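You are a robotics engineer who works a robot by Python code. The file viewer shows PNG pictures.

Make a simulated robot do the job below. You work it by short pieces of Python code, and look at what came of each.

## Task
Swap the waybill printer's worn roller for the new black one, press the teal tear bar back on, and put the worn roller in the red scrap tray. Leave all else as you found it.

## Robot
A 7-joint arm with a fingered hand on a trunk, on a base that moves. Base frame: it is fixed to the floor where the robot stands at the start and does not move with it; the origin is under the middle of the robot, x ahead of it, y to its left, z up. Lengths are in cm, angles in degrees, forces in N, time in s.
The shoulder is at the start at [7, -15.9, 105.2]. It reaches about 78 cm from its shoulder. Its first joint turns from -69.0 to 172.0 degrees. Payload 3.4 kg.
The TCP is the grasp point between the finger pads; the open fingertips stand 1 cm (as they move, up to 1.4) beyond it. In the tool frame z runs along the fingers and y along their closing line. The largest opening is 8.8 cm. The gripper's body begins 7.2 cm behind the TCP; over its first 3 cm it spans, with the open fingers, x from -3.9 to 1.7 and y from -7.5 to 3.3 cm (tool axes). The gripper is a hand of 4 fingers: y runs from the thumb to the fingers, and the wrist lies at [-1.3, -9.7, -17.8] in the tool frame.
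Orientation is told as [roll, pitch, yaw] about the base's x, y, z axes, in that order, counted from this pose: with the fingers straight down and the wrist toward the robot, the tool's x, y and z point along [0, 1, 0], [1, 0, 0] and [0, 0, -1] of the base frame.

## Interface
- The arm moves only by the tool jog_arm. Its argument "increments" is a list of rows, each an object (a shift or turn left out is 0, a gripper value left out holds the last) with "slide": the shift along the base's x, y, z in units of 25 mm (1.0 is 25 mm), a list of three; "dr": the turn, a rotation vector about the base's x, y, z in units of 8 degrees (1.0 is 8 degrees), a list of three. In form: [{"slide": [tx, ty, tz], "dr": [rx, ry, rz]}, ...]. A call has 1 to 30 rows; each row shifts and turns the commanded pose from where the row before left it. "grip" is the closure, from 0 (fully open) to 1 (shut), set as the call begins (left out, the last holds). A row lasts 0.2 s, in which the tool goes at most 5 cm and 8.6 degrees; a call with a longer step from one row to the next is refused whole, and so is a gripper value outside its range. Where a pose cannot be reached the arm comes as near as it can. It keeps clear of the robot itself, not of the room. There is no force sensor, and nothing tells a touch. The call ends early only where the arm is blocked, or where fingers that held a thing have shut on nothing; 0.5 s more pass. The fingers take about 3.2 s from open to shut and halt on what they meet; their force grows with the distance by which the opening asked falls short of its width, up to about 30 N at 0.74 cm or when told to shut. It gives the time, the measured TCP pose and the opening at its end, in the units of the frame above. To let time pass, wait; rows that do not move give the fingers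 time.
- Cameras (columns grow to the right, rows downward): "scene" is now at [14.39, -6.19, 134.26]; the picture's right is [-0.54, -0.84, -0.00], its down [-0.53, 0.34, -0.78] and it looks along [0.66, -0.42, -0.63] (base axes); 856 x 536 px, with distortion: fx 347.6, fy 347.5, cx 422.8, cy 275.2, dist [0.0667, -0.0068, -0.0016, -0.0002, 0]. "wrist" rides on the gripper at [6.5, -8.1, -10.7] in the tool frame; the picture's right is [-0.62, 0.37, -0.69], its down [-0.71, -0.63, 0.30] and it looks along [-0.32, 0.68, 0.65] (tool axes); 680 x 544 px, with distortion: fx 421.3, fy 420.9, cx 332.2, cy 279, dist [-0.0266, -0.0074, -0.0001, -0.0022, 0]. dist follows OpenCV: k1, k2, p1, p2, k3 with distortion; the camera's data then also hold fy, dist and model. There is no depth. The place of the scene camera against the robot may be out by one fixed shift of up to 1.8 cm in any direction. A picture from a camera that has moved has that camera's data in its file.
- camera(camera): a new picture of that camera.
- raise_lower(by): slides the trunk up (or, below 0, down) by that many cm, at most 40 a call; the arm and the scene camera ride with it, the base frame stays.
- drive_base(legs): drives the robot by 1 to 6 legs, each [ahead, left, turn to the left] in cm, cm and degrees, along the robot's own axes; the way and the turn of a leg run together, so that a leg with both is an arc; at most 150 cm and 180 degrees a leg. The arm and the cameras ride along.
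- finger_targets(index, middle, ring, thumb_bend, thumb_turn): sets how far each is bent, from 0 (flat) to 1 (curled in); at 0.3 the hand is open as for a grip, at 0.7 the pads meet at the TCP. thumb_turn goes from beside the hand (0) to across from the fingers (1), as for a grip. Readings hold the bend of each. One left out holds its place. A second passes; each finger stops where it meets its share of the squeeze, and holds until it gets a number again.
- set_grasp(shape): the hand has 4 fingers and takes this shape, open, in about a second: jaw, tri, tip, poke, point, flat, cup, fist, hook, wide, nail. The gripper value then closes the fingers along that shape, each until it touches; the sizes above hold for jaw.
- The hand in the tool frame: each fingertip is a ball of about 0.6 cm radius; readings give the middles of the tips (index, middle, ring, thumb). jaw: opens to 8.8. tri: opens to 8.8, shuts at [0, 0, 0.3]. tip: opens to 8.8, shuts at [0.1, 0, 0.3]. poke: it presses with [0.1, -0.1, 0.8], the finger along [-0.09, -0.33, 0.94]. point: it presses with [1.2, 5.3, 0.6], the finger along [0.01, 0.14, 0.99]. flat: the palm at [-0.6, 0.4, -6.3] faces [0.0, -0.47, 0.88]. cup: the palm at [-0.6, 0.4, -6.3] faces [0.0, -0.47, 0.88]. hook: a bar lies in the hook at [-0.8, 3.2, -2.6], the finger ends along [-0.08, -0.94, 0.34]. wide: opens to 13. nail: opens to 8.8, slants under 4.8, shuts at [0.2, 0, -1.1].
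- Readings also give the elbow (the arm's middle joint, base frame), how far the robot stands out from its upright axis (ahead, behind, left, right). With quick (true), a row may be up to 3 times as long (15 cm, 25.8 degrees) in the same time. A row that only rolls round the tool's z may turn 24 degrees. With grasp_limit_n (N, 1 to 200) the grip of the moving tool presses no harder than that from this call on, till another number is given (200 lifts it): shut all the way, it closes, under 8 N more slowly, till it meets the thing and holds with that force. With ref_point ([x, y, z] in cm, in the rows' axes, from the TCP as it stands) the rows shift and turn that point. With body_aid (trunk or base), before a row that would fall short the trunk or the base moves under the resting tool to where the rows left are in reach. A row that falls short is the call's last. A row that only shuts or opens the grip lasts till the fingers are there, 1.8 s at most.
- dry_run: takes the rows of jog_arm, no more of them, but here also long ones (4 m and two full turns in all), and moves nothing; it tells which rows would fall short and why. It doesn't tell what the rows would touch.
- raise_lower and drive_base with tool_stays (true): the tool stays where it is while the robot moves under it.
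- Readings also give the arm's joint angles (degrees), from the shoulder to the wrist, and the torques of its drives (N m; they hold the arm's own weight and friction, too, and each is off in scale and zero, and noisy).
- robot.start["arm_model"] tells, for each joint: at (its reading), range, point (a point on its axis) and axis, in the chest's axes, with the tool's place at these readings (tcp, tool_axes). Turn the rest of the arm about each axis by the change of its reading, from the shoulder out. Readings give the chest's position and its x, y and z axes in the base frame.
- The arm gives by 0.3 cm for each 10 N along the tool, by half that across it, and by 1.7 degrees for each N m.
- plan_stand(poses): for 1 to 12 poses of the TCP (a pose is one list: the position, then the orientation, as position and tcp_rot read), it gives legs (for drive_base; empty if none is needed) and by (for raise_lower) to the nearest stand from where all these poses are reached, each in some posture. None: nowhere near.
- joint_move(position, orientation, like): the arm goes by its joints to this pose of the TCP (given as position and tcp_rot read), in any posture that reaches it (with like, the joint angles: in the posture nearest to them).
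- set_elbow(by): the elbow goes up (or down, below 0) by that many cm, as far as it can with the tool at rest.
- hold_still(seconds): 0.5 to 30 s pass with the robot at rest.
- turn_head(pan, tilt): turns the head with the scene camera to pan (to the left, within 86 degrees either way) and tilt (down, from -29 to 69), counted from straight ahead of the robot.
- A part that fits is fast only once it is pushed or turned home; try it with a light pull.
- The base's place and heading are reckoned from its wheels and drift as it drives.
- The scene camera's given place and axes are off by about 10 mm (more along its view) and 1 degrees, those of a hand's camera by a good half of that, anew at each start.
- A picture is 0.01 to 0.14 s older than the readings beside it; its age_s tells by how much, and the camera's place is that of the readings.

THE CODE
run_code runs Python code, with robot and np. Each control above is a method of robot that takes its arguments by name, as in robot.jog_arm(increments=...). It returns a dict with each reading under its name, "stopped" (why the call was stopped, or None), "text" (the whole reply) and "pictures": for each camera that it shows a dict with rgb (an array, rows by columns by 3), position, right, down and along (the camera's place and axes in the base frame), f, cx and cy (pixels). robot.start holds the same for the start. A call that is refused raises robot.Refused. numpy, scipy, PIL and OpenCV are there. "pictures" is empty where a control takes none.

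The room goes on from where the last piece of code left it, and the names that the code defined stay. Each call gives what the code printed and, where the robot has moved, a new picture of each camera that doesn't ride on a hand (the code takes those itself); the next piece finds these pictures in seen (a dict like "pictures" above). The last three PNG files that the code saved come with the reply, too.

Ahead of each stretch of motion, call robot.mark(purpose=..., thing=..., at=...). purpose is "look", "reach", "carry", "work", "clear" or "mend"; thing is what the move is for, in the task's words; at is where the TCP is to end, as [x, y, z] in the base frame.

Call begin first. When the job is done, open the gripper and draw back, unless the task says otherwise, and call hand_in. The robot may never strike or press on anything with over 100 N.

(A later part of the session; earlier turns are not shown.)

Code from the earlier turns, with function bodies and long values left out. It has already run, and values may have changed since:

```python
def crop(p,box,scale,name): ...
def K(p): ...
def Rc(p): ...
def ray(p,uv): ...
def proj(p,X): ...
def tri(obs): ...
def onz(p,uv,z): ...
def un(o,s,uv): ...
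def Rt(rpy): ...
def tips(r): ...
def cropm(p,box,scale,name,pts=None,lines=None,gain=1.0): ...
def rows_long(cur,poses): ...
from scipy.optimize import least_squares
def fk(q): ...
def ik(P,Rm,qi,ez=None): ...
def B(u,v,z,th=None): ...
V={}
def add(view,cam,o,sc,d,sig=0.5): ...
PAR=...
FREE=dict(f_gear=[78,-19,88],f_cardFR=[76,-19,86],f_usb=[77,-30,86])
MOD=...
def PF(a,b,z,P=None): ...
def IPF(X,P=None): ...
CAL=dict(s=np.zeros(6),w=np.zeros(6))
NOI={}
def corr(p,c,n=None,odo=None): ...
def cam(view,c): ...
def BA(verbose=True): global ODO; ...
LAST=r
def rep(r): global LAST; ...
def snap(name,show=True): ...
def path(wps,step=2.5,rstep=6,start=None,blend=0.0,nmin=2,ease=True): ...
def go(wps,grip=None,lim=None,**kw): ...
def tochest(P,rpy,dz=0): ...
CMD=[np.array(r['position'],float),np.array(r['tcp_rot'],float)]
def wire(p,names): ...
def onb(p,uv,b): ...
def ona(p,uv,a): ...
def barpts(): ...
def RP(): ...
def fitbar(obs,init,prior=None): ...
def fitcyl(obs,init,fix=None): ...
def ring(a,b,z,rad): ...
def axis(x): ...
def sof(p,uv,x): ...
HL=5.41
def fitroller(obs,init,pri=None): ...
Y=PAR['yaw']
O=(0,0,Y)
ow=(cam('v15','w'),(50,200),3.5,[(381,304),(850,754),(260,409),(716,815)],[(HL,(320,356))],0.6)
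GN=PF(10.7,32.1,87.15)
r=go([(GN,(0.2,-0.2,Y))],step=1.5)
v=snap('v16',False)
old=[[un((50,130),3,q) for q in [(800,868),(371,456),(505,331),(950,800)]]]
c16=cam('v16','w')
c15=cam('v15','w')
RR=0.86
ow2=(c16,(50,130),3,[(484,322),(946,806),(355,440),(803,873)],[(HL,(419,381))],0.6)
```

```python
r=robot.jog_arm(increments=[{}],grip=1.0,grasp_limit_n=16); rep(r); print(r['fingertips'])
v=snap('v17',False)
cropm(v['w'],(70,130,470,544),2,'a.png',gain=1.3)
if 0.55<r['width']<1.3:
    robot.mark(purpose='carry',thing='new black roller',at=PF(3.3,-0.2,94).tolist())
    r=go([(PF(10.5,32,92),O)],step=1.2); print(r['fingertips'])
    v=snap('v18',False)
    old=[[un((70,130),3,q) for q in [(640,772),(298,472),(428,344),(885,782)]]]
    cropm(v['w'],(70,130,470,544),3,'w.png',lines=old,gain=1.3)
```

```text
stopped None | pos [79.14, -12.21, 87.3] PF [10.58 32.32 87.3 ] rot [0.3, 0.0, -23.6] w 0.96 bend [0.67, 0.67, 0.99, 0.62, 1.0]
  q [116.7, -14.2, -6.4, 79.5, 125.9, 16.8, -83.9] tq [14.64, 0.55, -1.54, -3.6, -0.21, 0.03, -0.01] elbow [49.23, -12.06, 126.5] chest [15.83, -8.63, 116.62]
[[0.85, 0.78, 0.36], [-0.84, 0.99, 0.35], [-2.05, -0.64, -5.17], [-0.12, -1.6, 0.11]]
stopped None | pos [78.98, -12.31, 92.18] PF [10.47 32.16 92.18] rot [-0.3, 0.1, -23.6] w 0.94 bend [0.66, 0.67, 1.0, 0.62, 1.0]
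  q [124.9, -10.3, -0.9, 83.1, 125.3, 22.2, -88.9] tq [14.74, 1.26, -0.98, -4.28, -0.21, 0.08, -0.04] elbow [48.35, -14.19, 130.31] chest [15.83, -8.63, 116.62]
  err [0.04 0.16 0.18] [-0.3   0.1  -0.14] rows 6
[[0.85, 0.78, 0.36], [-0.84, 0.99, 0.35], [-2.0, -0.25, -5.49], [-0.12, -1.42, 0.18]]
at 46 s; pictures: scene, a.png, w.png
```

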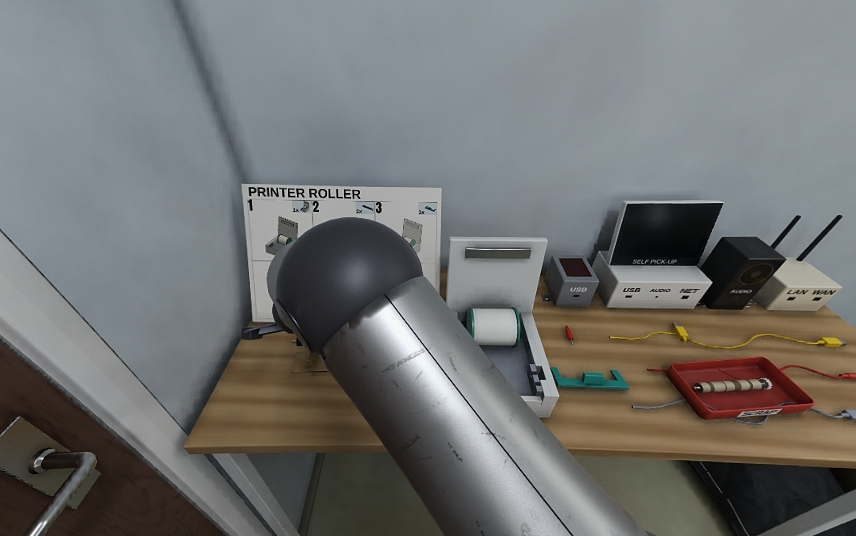

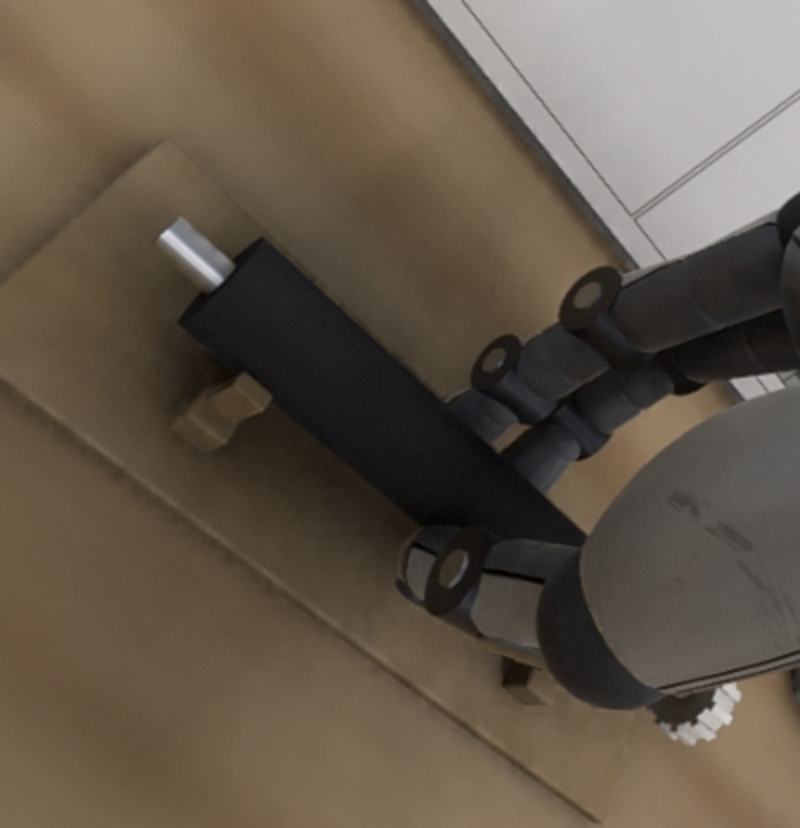

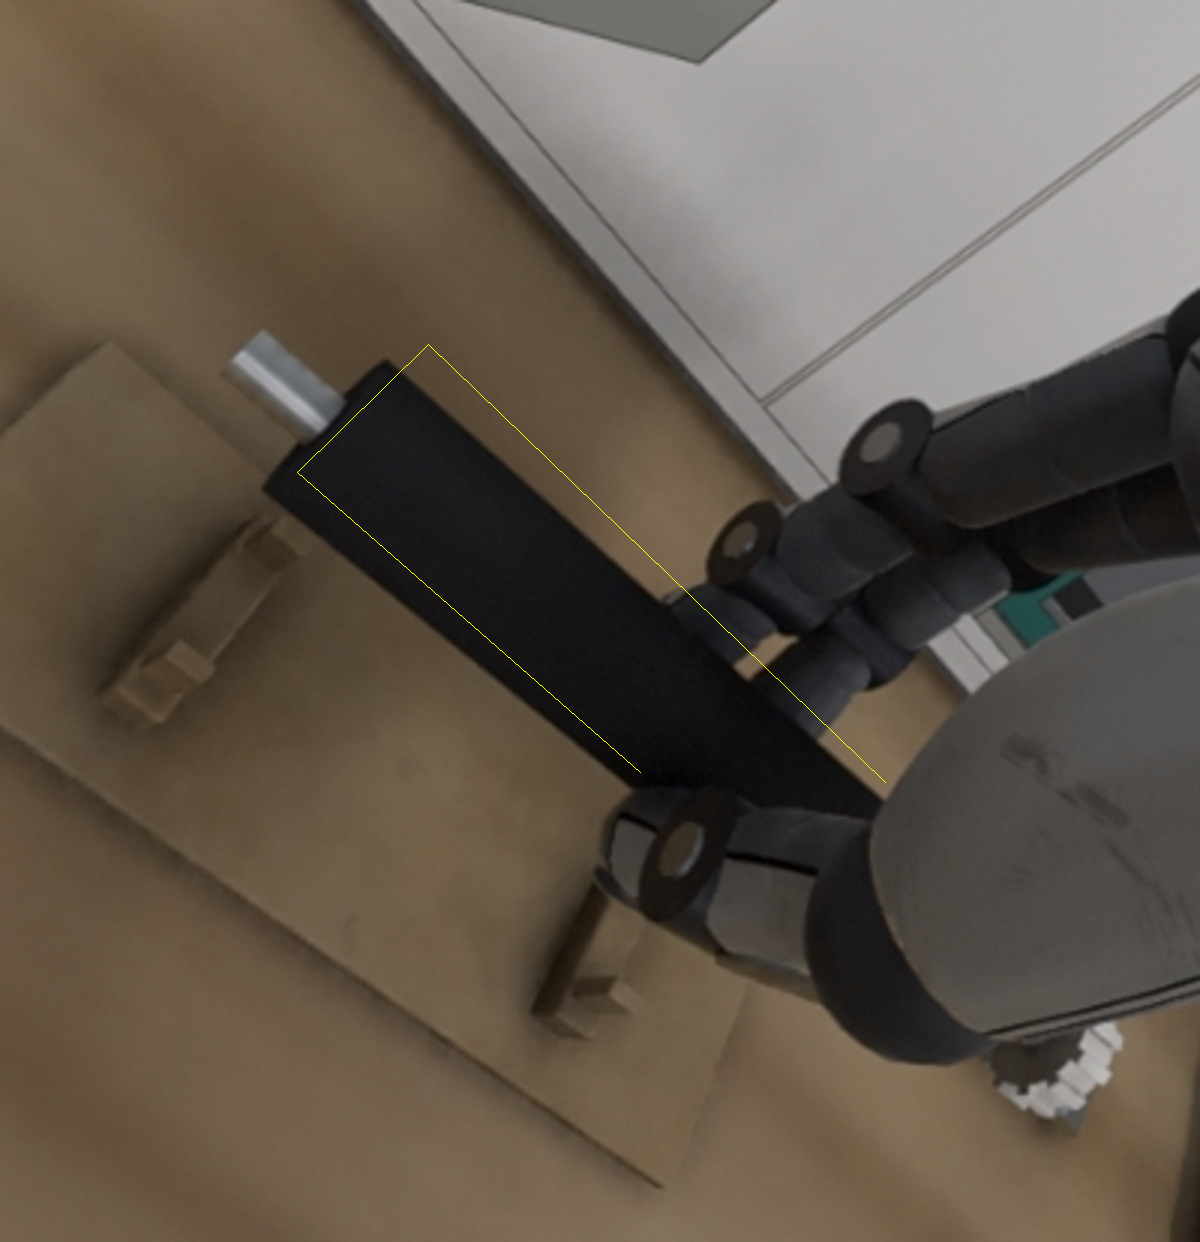

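```python
cropm(V['v18']['w'],(130,225,280,355),8,'a.png',gain=1.5)
cropm(V['v18']['w'],(380,450,470,520),12,'b.png',gain=1.3)
cropm(V['v11']['w'],(380,450,470,520),12,'c.png',gain=1.3)
```

```text
at 46 s; pictures: a.png, b.png, c.png
```

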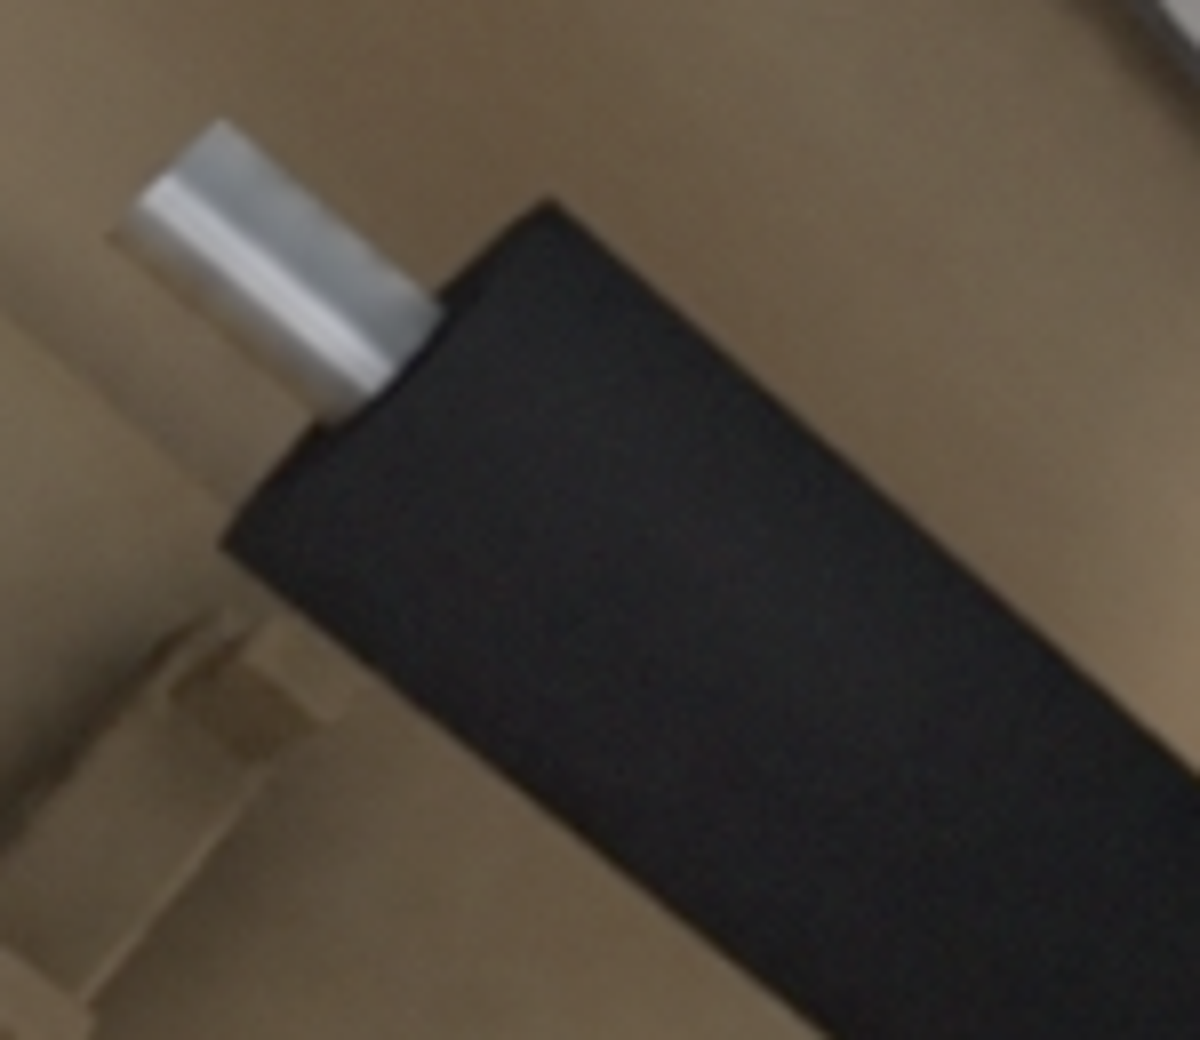

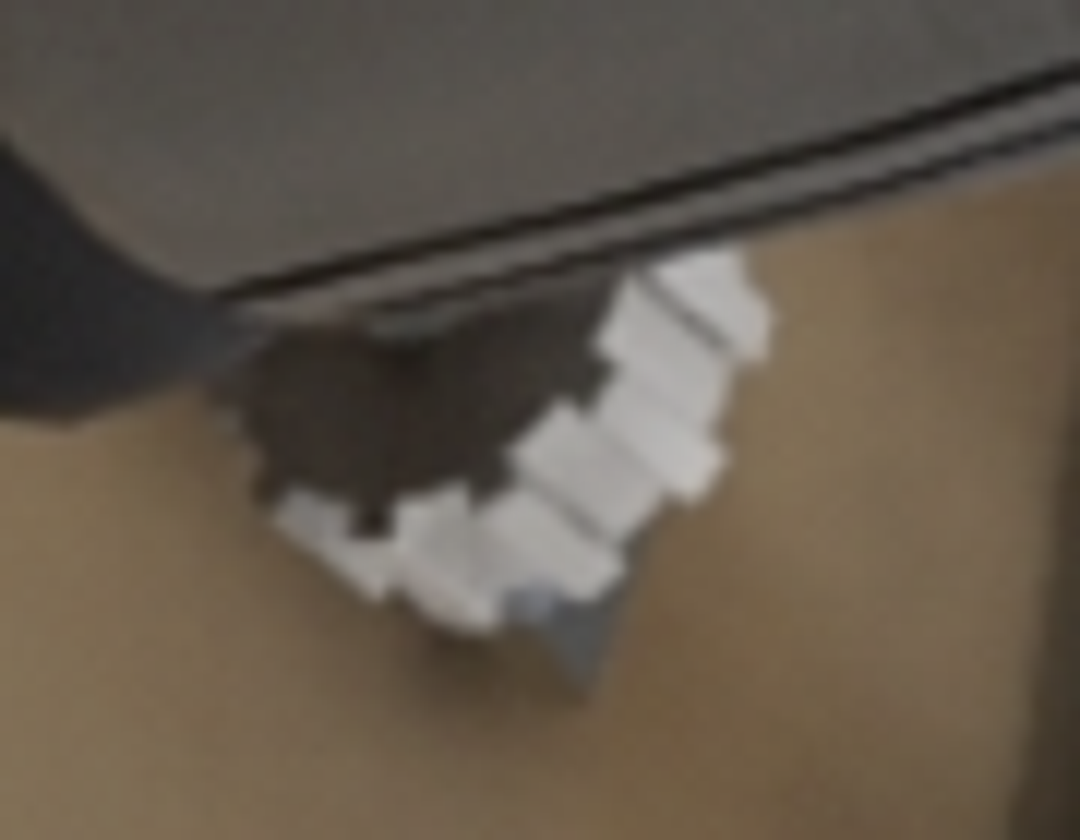

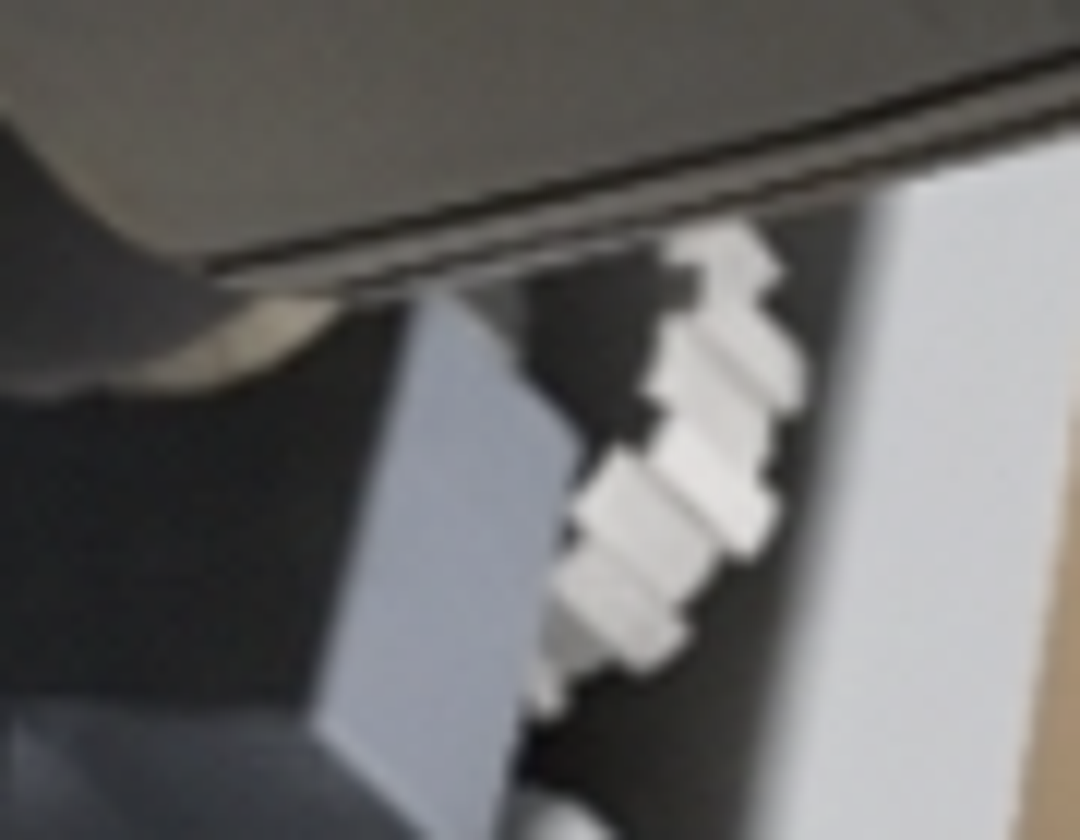

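```python
def rres(x,obs,G):
    P,u=axis(x); res=[]; rr,sg_,rg=G
    e1=np.cross(u,[0,0,1.]); e1/=np.linalg.norm(e1); e2=np.cross(e1,u)
    for p,sil,end,gear in obs:
        for uv in sil:
            c,d=ray(p,uv); n=np.cross(d,u); n/=np.linalg.norm(n); res.append((abs(n@(P-c))-rr)/(np.linalg.norm(P-c)/p['f']*.5))
        if end is not None: res+=list((proj(p,P+HL*u)[0]-end)/.5)
        for uv in gear:
            c,d=ray(p,uv); Q=P+sg_*u; X=c+d*((Q-c)@u)/(d@u); res.append((np.linalg.norm(X-Q)-rg)/0.035)
    return res
U=lambda o,sc,L:[un(o,sc,q) for q in L]
mid=lambda L:(np.array(L[0])+np.array(L[1]))/2
def ob(view,ends,sil,gear): return (cam(view,'w'),ends+sil,mid(ends),gear)
o11=ob('v11',U((50,130),3,[(502,333),(368,457)]),U((50,130),3,[(770,606),(660,727),(930,778)]),U((380,450),12,[(803,395),(768,537),(672,652),(548,715)]))
o12=ob('v12',U((140,220),8,[(577,198),(228,538)]),U((70,130),3,[(885,782),(640,772)]),U((380,450),12,[(803,225),(828,342),(792,480),(700,602),(570,670),(465,657)]))
o15=ob('v15',U((50,200),3.5,[(381,304),(260,409)]),U((50,200),3.5,[(850,754),(716,815)]),[])
o16=ob('v16',U((50,130),3,[(484,322),(355,440)]),U((50,130),3,[(946,806),(803,873)]),U((380,460),12,[(622,393),(518,500),(392,541),(290,513)]))
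o18=ob('v18',U((130,225),8,[(553,196),(217,545)]),U((70,130),3,[(882,799),(634,788)]),U((380,450),12,[(770,340),(712,482),(605,587),(482,630),(382,597)]))
def f(y):
    Go=(y[0],y[2],y[3]);Gn=(y[1],y[2],y[3]); X=y[4:].reshape(4,5)
    return np.r_[rres(X[0],[o11],Go),(X[0]-[3.275,0,91.04,0,0])/[.04,.1,.06,.3,.2],rres(X[1],[o12],Go),rres(X[2],[o15,o16],Gn),X[2][4]/.2,rres(X[3],[o18],Gn),(y[0]-y[1])/.03,(y[2]+7.3)/.1]
q=least_squares(f,np.r_[.89,.87,-7.3,.95,3.275,0,91.04,0,0,3.2,0,95.4,0,0,10.6,32.3,87.1,0,0,10.4,32.2,92,0,0])
sd=np.sqrt(np.diag(np.linalg.inv(q.jac.T@q.jac)))
print(q.x[:4],'\n',q.x[4:].reshape(4,5),'\n',sd[4:].reshape(4,5),q.fun.round(1))
Gn=(q.x[1],q.x[2],q.x[3]); x18=q.x[-5:]
print(IPF(LAST['position']),LAST['tcp_rot'],Y)
```

```text
[ 0.89  0.88 -7.31  0.94] 
 [[ 3.24  0.01 91.13  0.56 -0.36]
 [ 3.19  0.04 95.58  2.52 -0.93]
 [10.79 32.31 86.86 -0.13  0.24]
 [10.36 32.22 91.9   3.65 -1.87]] 
 [[0.02 0.02 0.04 0.16 0.18]
 [0.07 0.03 0.11 0.53 0.79]
 [0.03 0.01 0.05 0.14 0.18]
 [0.07 0.02 0.11 0.5  0.8 ]] [ 0.1  0.8  1.7 -1.3 -1.5  1.2 -0.5  1.1  0.9 -0.  -0.5 -0.9  0.1  1.5  1.9 -1.8  0.1 -0.4  0.7  0.1  0.3 -0.4 -0.  -0.1 -0.3 -0.1  0.4  0.3 -0.9  0.2 -2.
  0.1  0.3 -1.6  1.2 -1.   0.8  1.  -0.3  0.6 -0.1 -0.3 -0.8 -1.1  1.2  0.4  0.1  0.  -0.7  0.4 -0.5  0.2 -0.2 -0.2  0.4  0.4  0.5 -0.1]
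[10.47 32.16 92.18] [-0.3, 0.1, -23.6] -23.459966651033
at 46 s; pictures: none, as the robot has not moved
```

```python
OI=(1.0,0,Y-3.6); H=PF(3.37,-0.14,93.6)
for zc,ac,st in [(96,4.5,2.6),(96,6,2.6),(95.5,6,2.2)]:
    wps=[(PF(8,22,zc),(0.4,0,Y-1.5)),(PF(ac,10,zc),OI),(PF(3.4,-0.1,zc),OI),(H,OI)]
    t=robot.dry_run(increments=path(wps,step=st,blend=2))['text']; print(t)
    if t.startswith('every'):
        robot.mark(purpose='carry',thing='new black roller',at=PF(3.37,-.14,91.2).tolist())
        r=go(wps,step=st,blend=2); print(r['fingertips'])
        v=snap('v19',False)
        cropm(v['w'],(60,215,260,375),6,'a.png',gain=1.5)
        cropm(v['w'],(280,380,470,544),6,'b.png',gain=1.5)
        break
```

```text
every row is in reach
fingertips at the last pose, as now bent (base frame): [[60.6, -38.6, 93.4], [60.1, -40.1, 93.5], [58.2, -40.7, 99.3], [58.2, -38.4, 93.6]]
stopped None | pos [59.68, -39.14, 93.87] PF [ 3.45 -0.13 93.87] rot [0.9, 0.1, -26.9] w 0.94 bend [0.66, 0.67, 1.0, 0.62, 1.0]
  q [131.4, 112.7, 45.7, 132.2, 43.1, 77.8, -116.4] tq [3.47, -6.27, 4.47, 1.15, -0.46, -0.28, 0.05] elbow [24.77, -50.02, 109.36] chest [15.77, -8.81, 116.61]
  err [ 0.08 -0.02  0.27] [-0.1   0.1   0.16] rows 19
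[[0.85, 0.78, 0.36], [-0.84, 0.99, 0.35], [-2.0, -0.25, -5.49], [-0.12, -1.42, 0.18]]
at 53 s; pictures: scene, a.png, b.png
```

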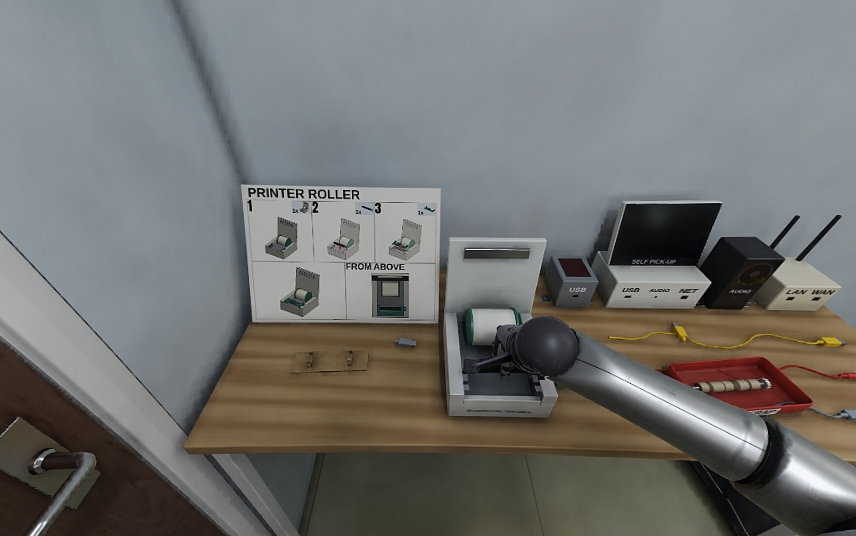

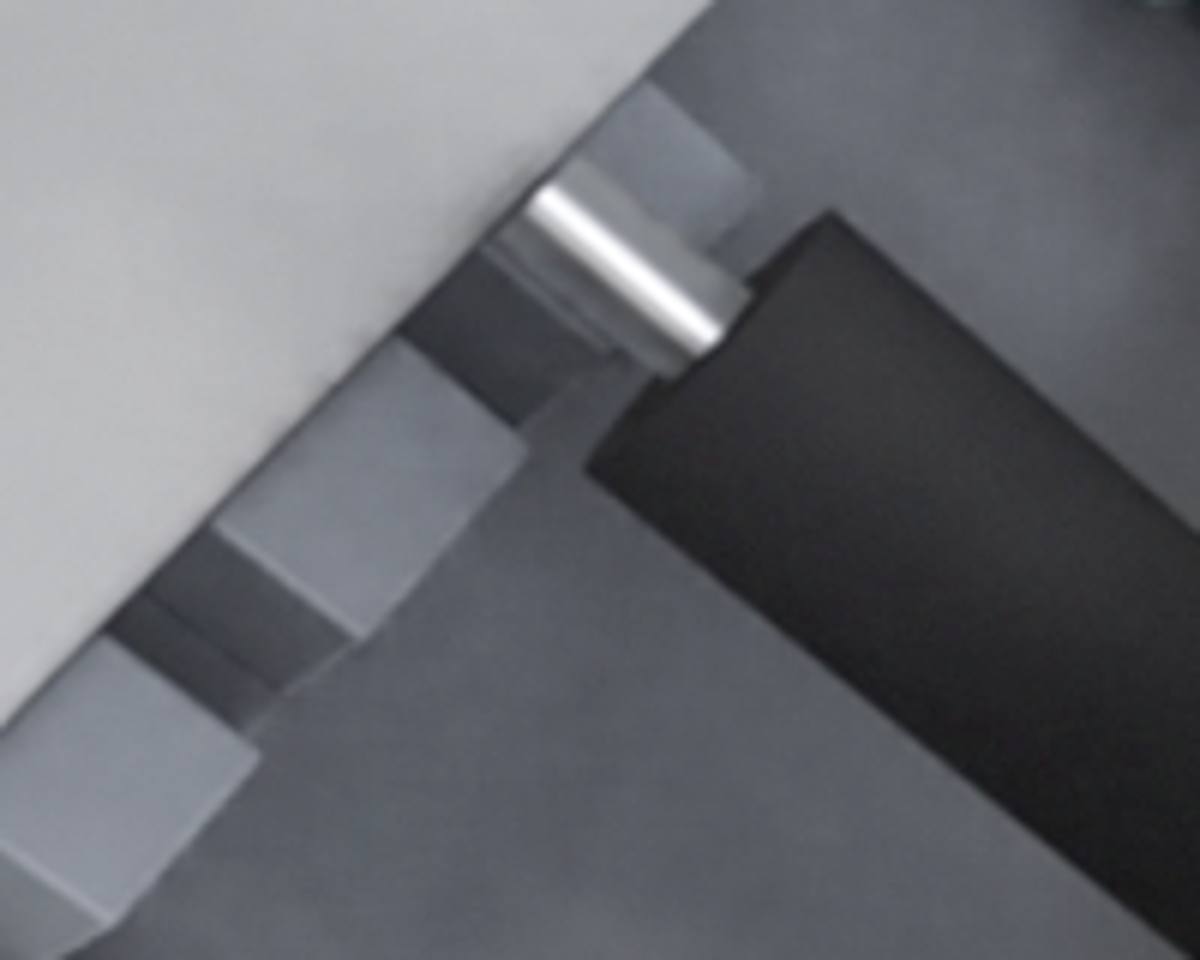

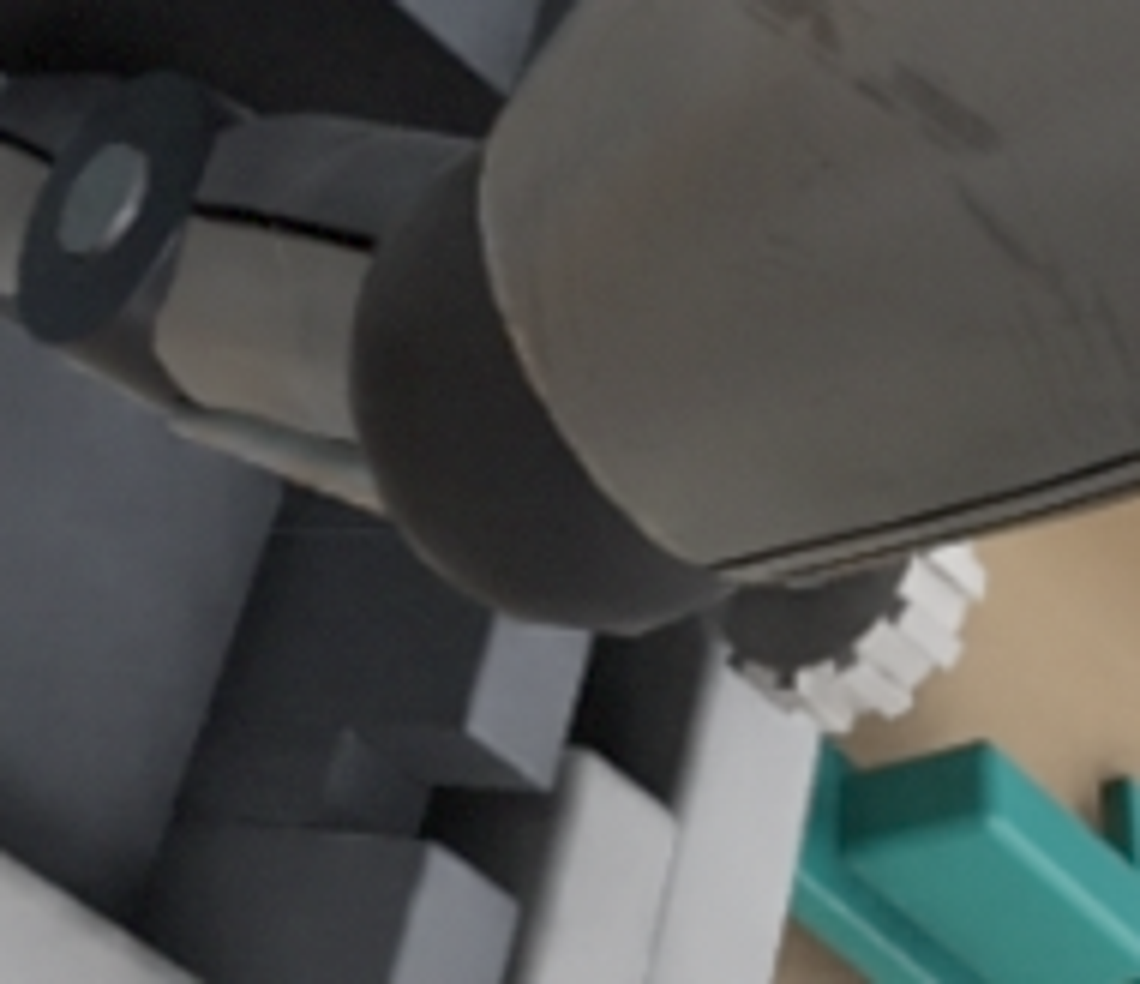

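```python
def locate(view,items,c='w'):
    X={k:PF(*eval(e,{},PAR)) for k,e in MOD.items()}
    L=[(X[k],un(o,sc,uv)) for o,sc,d in items for k,uv in d.items()]
    def f(n):
        pc=corr(V[view][c],CAL[c],n); return np.r_[((proj(pc,[l[0] for l in L])-[l[1] for l in L])/.5).ravel(),n/np.array([.1]*3+[.15]*3)]
    q=least_squares(f,np.zeros(6),loss='soft_l1',f_scale=2); NOI[(view,c)]=q.x; print('cam noise',q.x,'res',q.fun.round(1))
locate('v19',[((60,215),6,dict(kL0i=(113,922),kL1i=(262,751),kL2i=(362,638),kL3i=(531,447),kL5i=(766,187))),((280,380),6,dict(kR2i=(465,729),kR2o=(548,792),kR1i=(431,840),kR1o=(520,908),pkFR=(678,816)))])
o19=ob('v19',U((60,215),6,[(833,208),(582,466)]),U((280,380),6,[(503,97)])+U((60,215),6,[(1190,957),(1198,535)]),U((280,380),6,[(984,590),(955,660),(902,712),(840,733),(792,715)]))
def fitr(obs,init,pri=lambda x:[]):
    q=least_squares(lambda x:np.r_[rres(x,obs,Gn),pri(x)],init); print('roller',q.x,'sd',np.sqrt(np.diag(np.linalg.inv(q.jac.T@q.jac))),q.fun.round(1)); return q.x
x19=fitr([o19],[3.3,0,93.5,0,0])
P,u=axis(x19); cs=cam('v19','s')
cropm(V['v19']['s'],(445,340,565,420),10,'a.png',gain=1.7,pts=proj(cs,[P+6.45*u,P+HL*u,P-HL*u,P-7*u,PF(PAR['af'],PAR['bi'],PAR['zt']),PF(PAR['af'],-PAR['bi'],PAR['zt'])]))
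```

```text
cam noise [ 0.    0.1   0.08  0.05 -0.04  0.09] res [-0.4  0.  -0.1  0.4 -0.1  0.4  0.8 -0.4 -0.2 -0.6  0.1 -0.2  0.8 -0.1  0.3  1.1  0.  -0.8 -1.3 -0.   0.   1.   0.8  0.3 -0.3  0.6]
roller [ 3.24  0.08 93.46  0.13 -1.02] sd [0.05 0.02 0.07 0.36 0.59] [ 0.4 -0.2  0.1 -0.1 -0.2  0.3 -0.4  0.2 -0.1 -0.2  0.3 -0. ]
at 53 s; pictures: a.png
```

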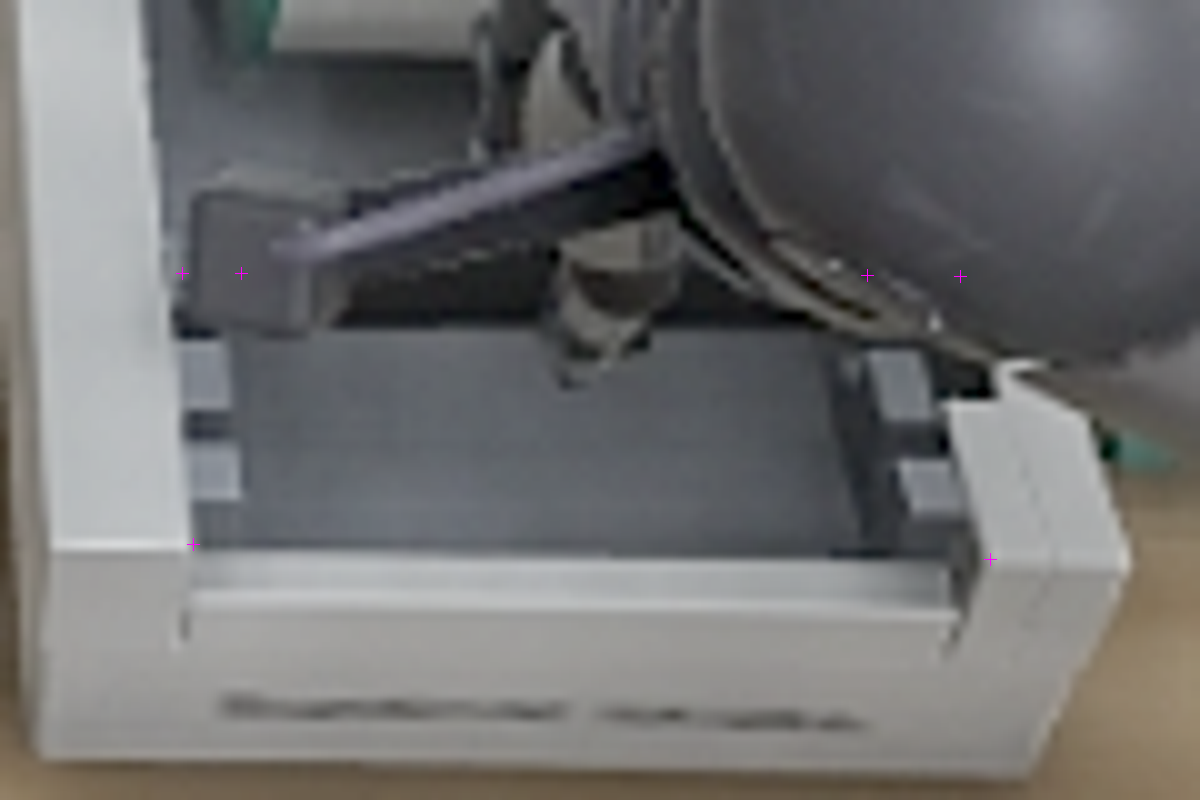

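```python
OI=(1.4,0,Y-3.7)
r=go([(PF(3.39,-0.24,93.1),OI),(PF(3.39,-0.24,92.3),OI)],step=0.5,blend=.3); print(r['fingertips'])
v=snap('v20',False)
cropm(v['w'],(80,190,280,350),6,'a.png',gain=1.5)
cropm(v['w'],(280,380,470,544),6,'b.png',gain=1.5)
```

```text
stopped None | pos [59.46, -38.97, 92.6] PF [ 3.18 -0.06 92.6 ] rot [1.6, 0.0, -26.8] w 0.94 bend [0.66, 0.67, 1.0, 0.62, 1.0]
  q [130.5, 113.4, 43.9, 131.6, 41.3, 75.3, -115.6] tq [2.44, -5.31, 4.53, 1.59, -0.52, -0.31, 0.04] elbow [24.37, -50.12, 109.01] chest [15.75, -8.81, 116.61]
  err [-0.12  0.25  0.3 ] [0.2  0.   0.36] rows 4
[[0.85, 0.78, 0.36], [-0.84, 0.99, 0.35], [-2.0, -0.25, -5.49], [-0.12, -1.42, 0.18]]
at 54 s; pictures: scene, a.png, b.png
```

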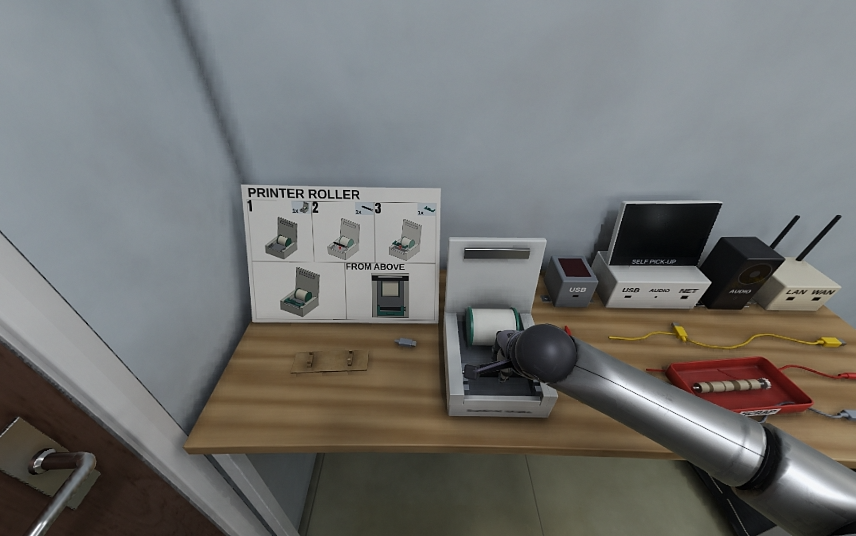

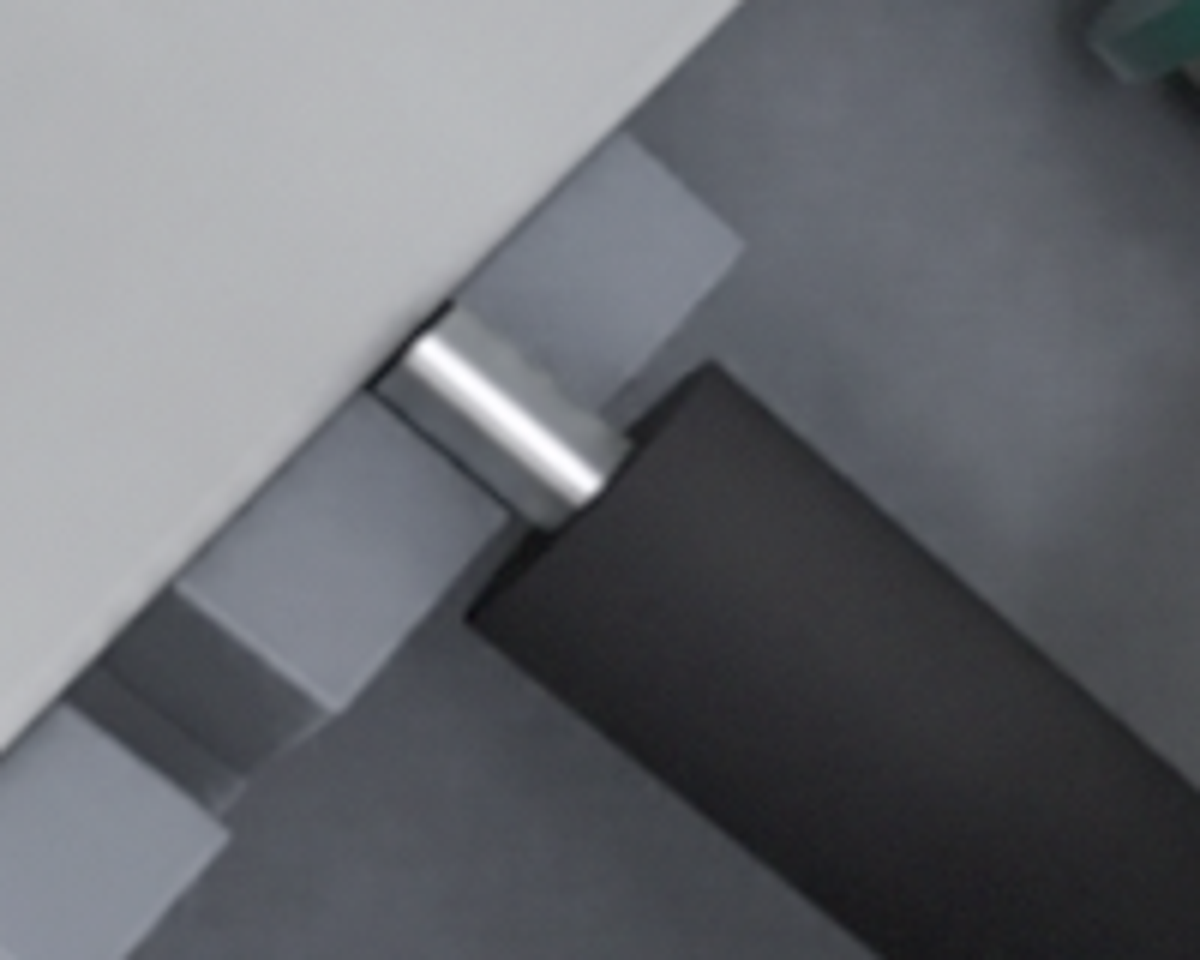

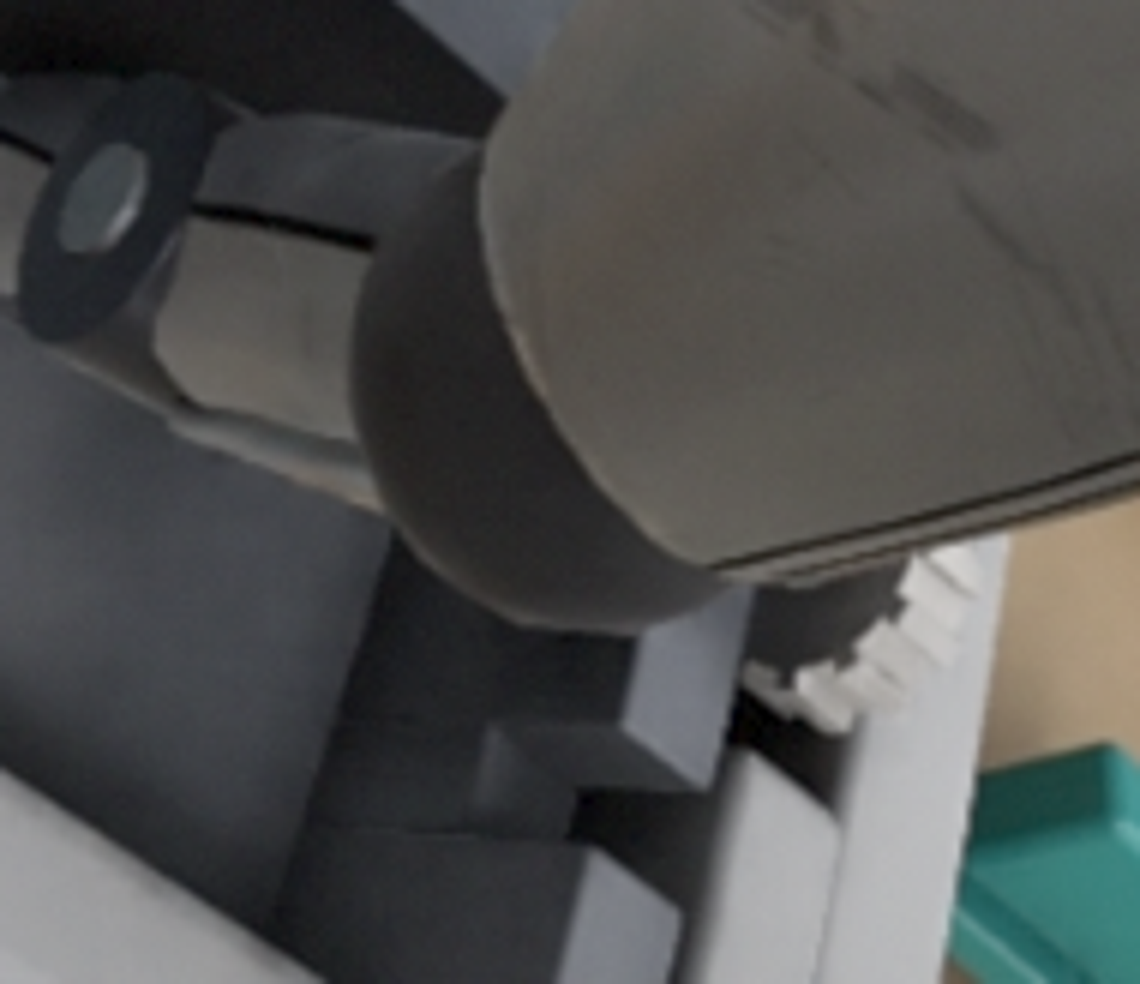

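```python
locate('v20',[((80,190),6,dict(kL1i=(233,832),kL2i=(336,711),kL3i=(510,512),kL5i=(748,243))),((280,380),6,dict(kR2i=(619,724),kR2o=(707,792),kR1i=(593,843),kR1o=(683,912),pkFR=(843,823)))])
o20=ob('v20',U((80,190),6,[(713,358),(462,616)]),U((280,380),6,[(503,97)])+U((80,190),6,[(880,958),(1198,793)]),U((280,380),6,[(984,590),(955,660),(902,712),(840,733),(792,715)]))
x20=fitr([o20],[3.3,0,92.3,0,0])
```

```text
cam noise [ 0.06  0.11  0.02  0.09 -0.04 -0.03] res [-0.3 -0.7 -0.2  0.3  0.6 -0.3 -0.1  0.3  1.2  0.4  0.9 -0.  -0.3  1.3 -0.1  0.2 -2.2 -2.   0.6  1.1  0.2  0.6 -0.2 -0.2]
roller [ 3.18  0.04 92.17  0.18 -0.29] sd [0.05 0.02 0.07 0.35 0.59] [ 0.4 -0.5  0.3  0.5 -0.5  0.2 -0.2  0.2 -0.1 -0.2  0.3 -0.1]
at 54 s; pictures: none, as the robot has not moved
```

```python
tgt=PF(3.46,-0.26,90.92)
robot.mark(purpose='work',thing='new black roller',at=tgt.tolist())
r=go([(PF(3.46,-0.26,92.05),OI),(tgt,OI)],step=0.35,blend=.2); print(r['fingertips'])
v=snap('v21',False)
cropm(v['w'],(80,180,280,340),6,'a.png',gain=1.5)
cropm(v['w'],(280,380,470,544),6,'b.png',gain=1.5)
```

```text
stopped None | pos [59.45, -39.3, 91.35] PF [ 3.3  -0.37 91.35] rot [1.6, -0.1, -26.8] w 0.95 bend [0.66, 0.67, 1.0, 0.62, 1.0]
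  q [129.8, 113.3, 42.1, 130.8, 39.6, 73.2, -114.6] tq [1.19, -4.81, 3.86, 0.81, -0.34, -0.03, -0.1] elbow [24.37, -50.12, 109.01] chest [15.56, -8.76, 116.76]
  err [-0.19 -0.04  0.43] [ 0.2  -0.1   0.36] rows 6
[[0.85, 0.78, 0.36], [-0.84, 0.99, 0.35], [-2.0, -0.25, -5.49], [-0.12, -1.42, 0.18]]
at 55 s; pictures: scene, a.png, b.png
```

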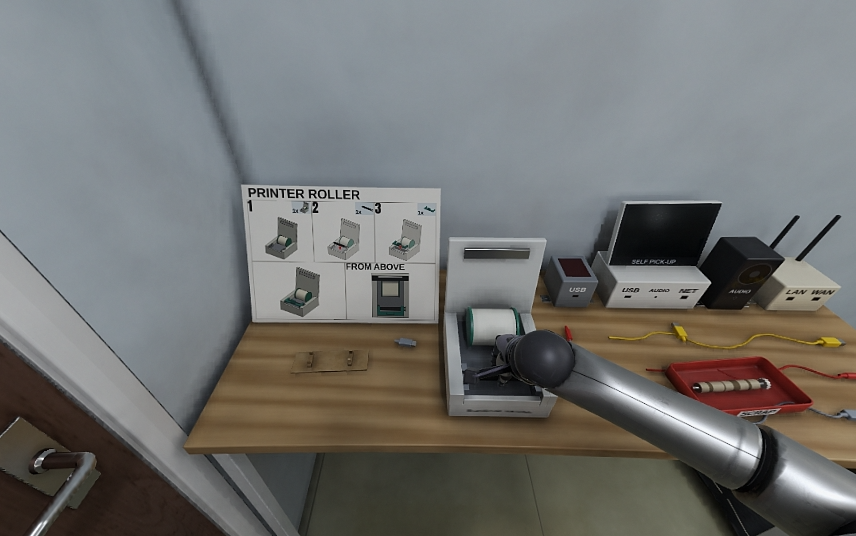

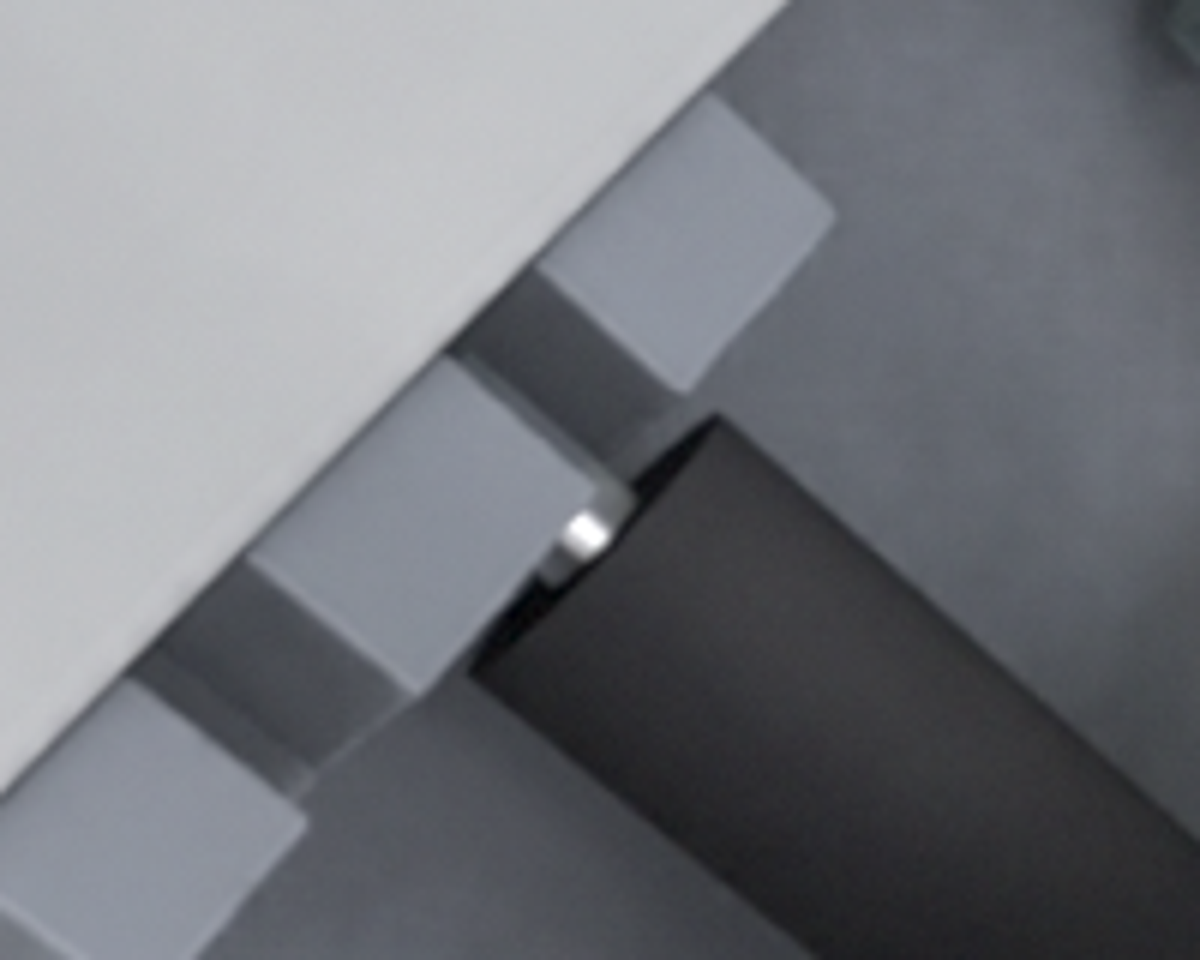

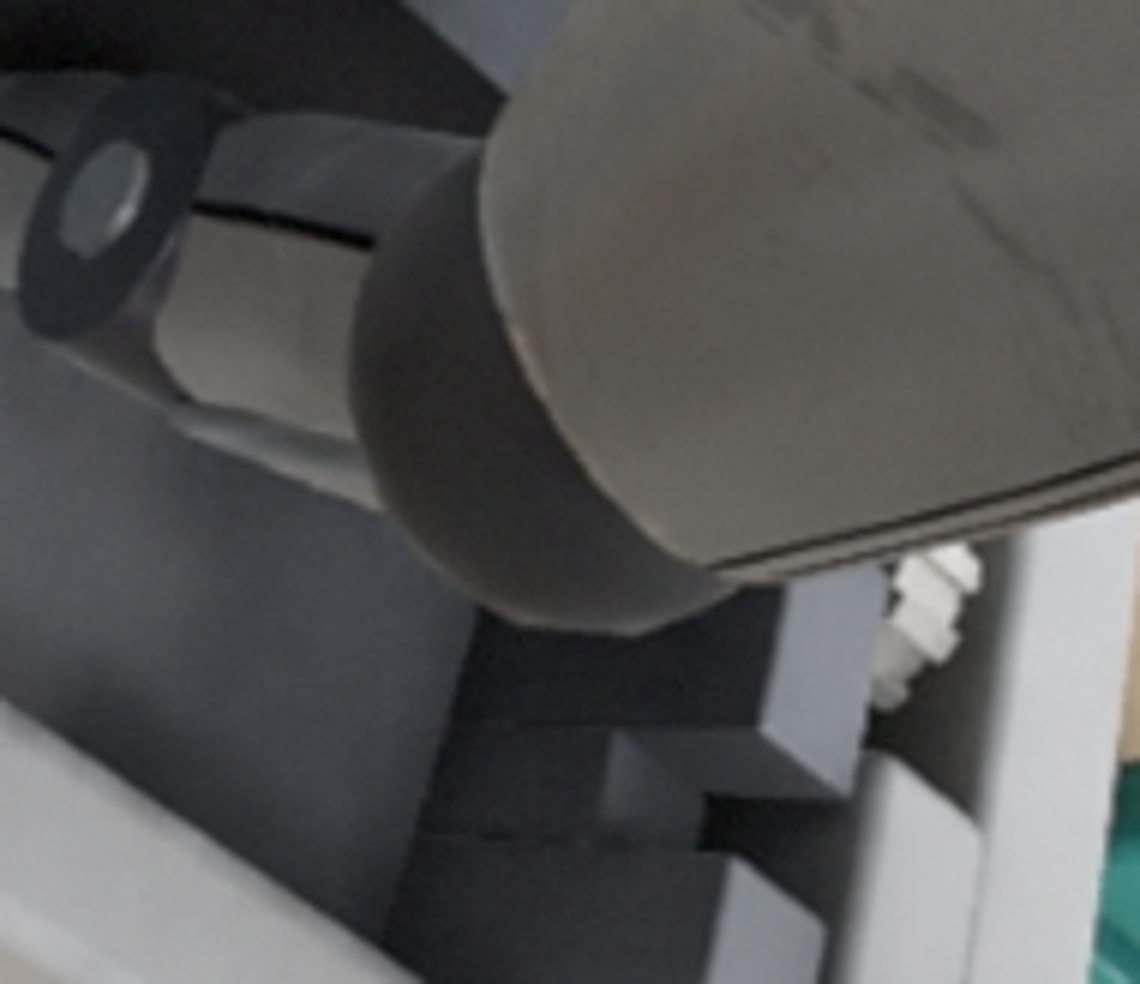

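```python
locate('v21',[((80,180),6,dict(kL1i=(310,822),kL2i=(416,695),kL3i=(597,488),kL4i=(685,396),kL5i=(839,211))),((280,380),6,dict(kR2i=(757,729),kR2o=(848,800),kR1i=(730,853),kR1o=(825,926),pkFR=(984,831)))])
o21=ob('v21',U((80,180),6,[(718,411),(467,670)]),U((280,380),6,[(503,95)])+U((80,180),6,[(818,958),(1198,851)]),U((280,380),6,[(979,582),(951,653),(897,706)]))
x21=fitr([o21],[3.3,0,91,0,0]); fitr([o11],[3.3,0,91,0,0])
```

```text
cam noise [ 0.06  0.05 -0.14  0.06  0.07  0.08] res [-0.3 -1.1  0.3  0.2  0.7 -0.1 -1.8  0.1  0.3  1.1  1.1  0.2  0.3 -0.2  0.8  1.5 -0.2  0.1 -2.3 -1.9  0.6  0.5 -1.4  0.4  0.5  0.5]
roller [ 3.24 -0.01 91.    0.08 -0.06] sd [0.05 0.02 0.08 0.36 0.6 ] [ 0.9 -0.2  0.4  0.2 -1.3  0.1 -0.1  0.4 -0.  -0.3]
roller [ 3.15  0.05 91.27  1.3   0.47] sd [0.05 0.02 0.07 0.37 0.55] [ 0.2  0.2  1.6 -1.  -1.9  0.6 -0.5  0.4  0.3 -0.3 -0.2]
at 55 s; pictures: none, as the robot has not moved
```

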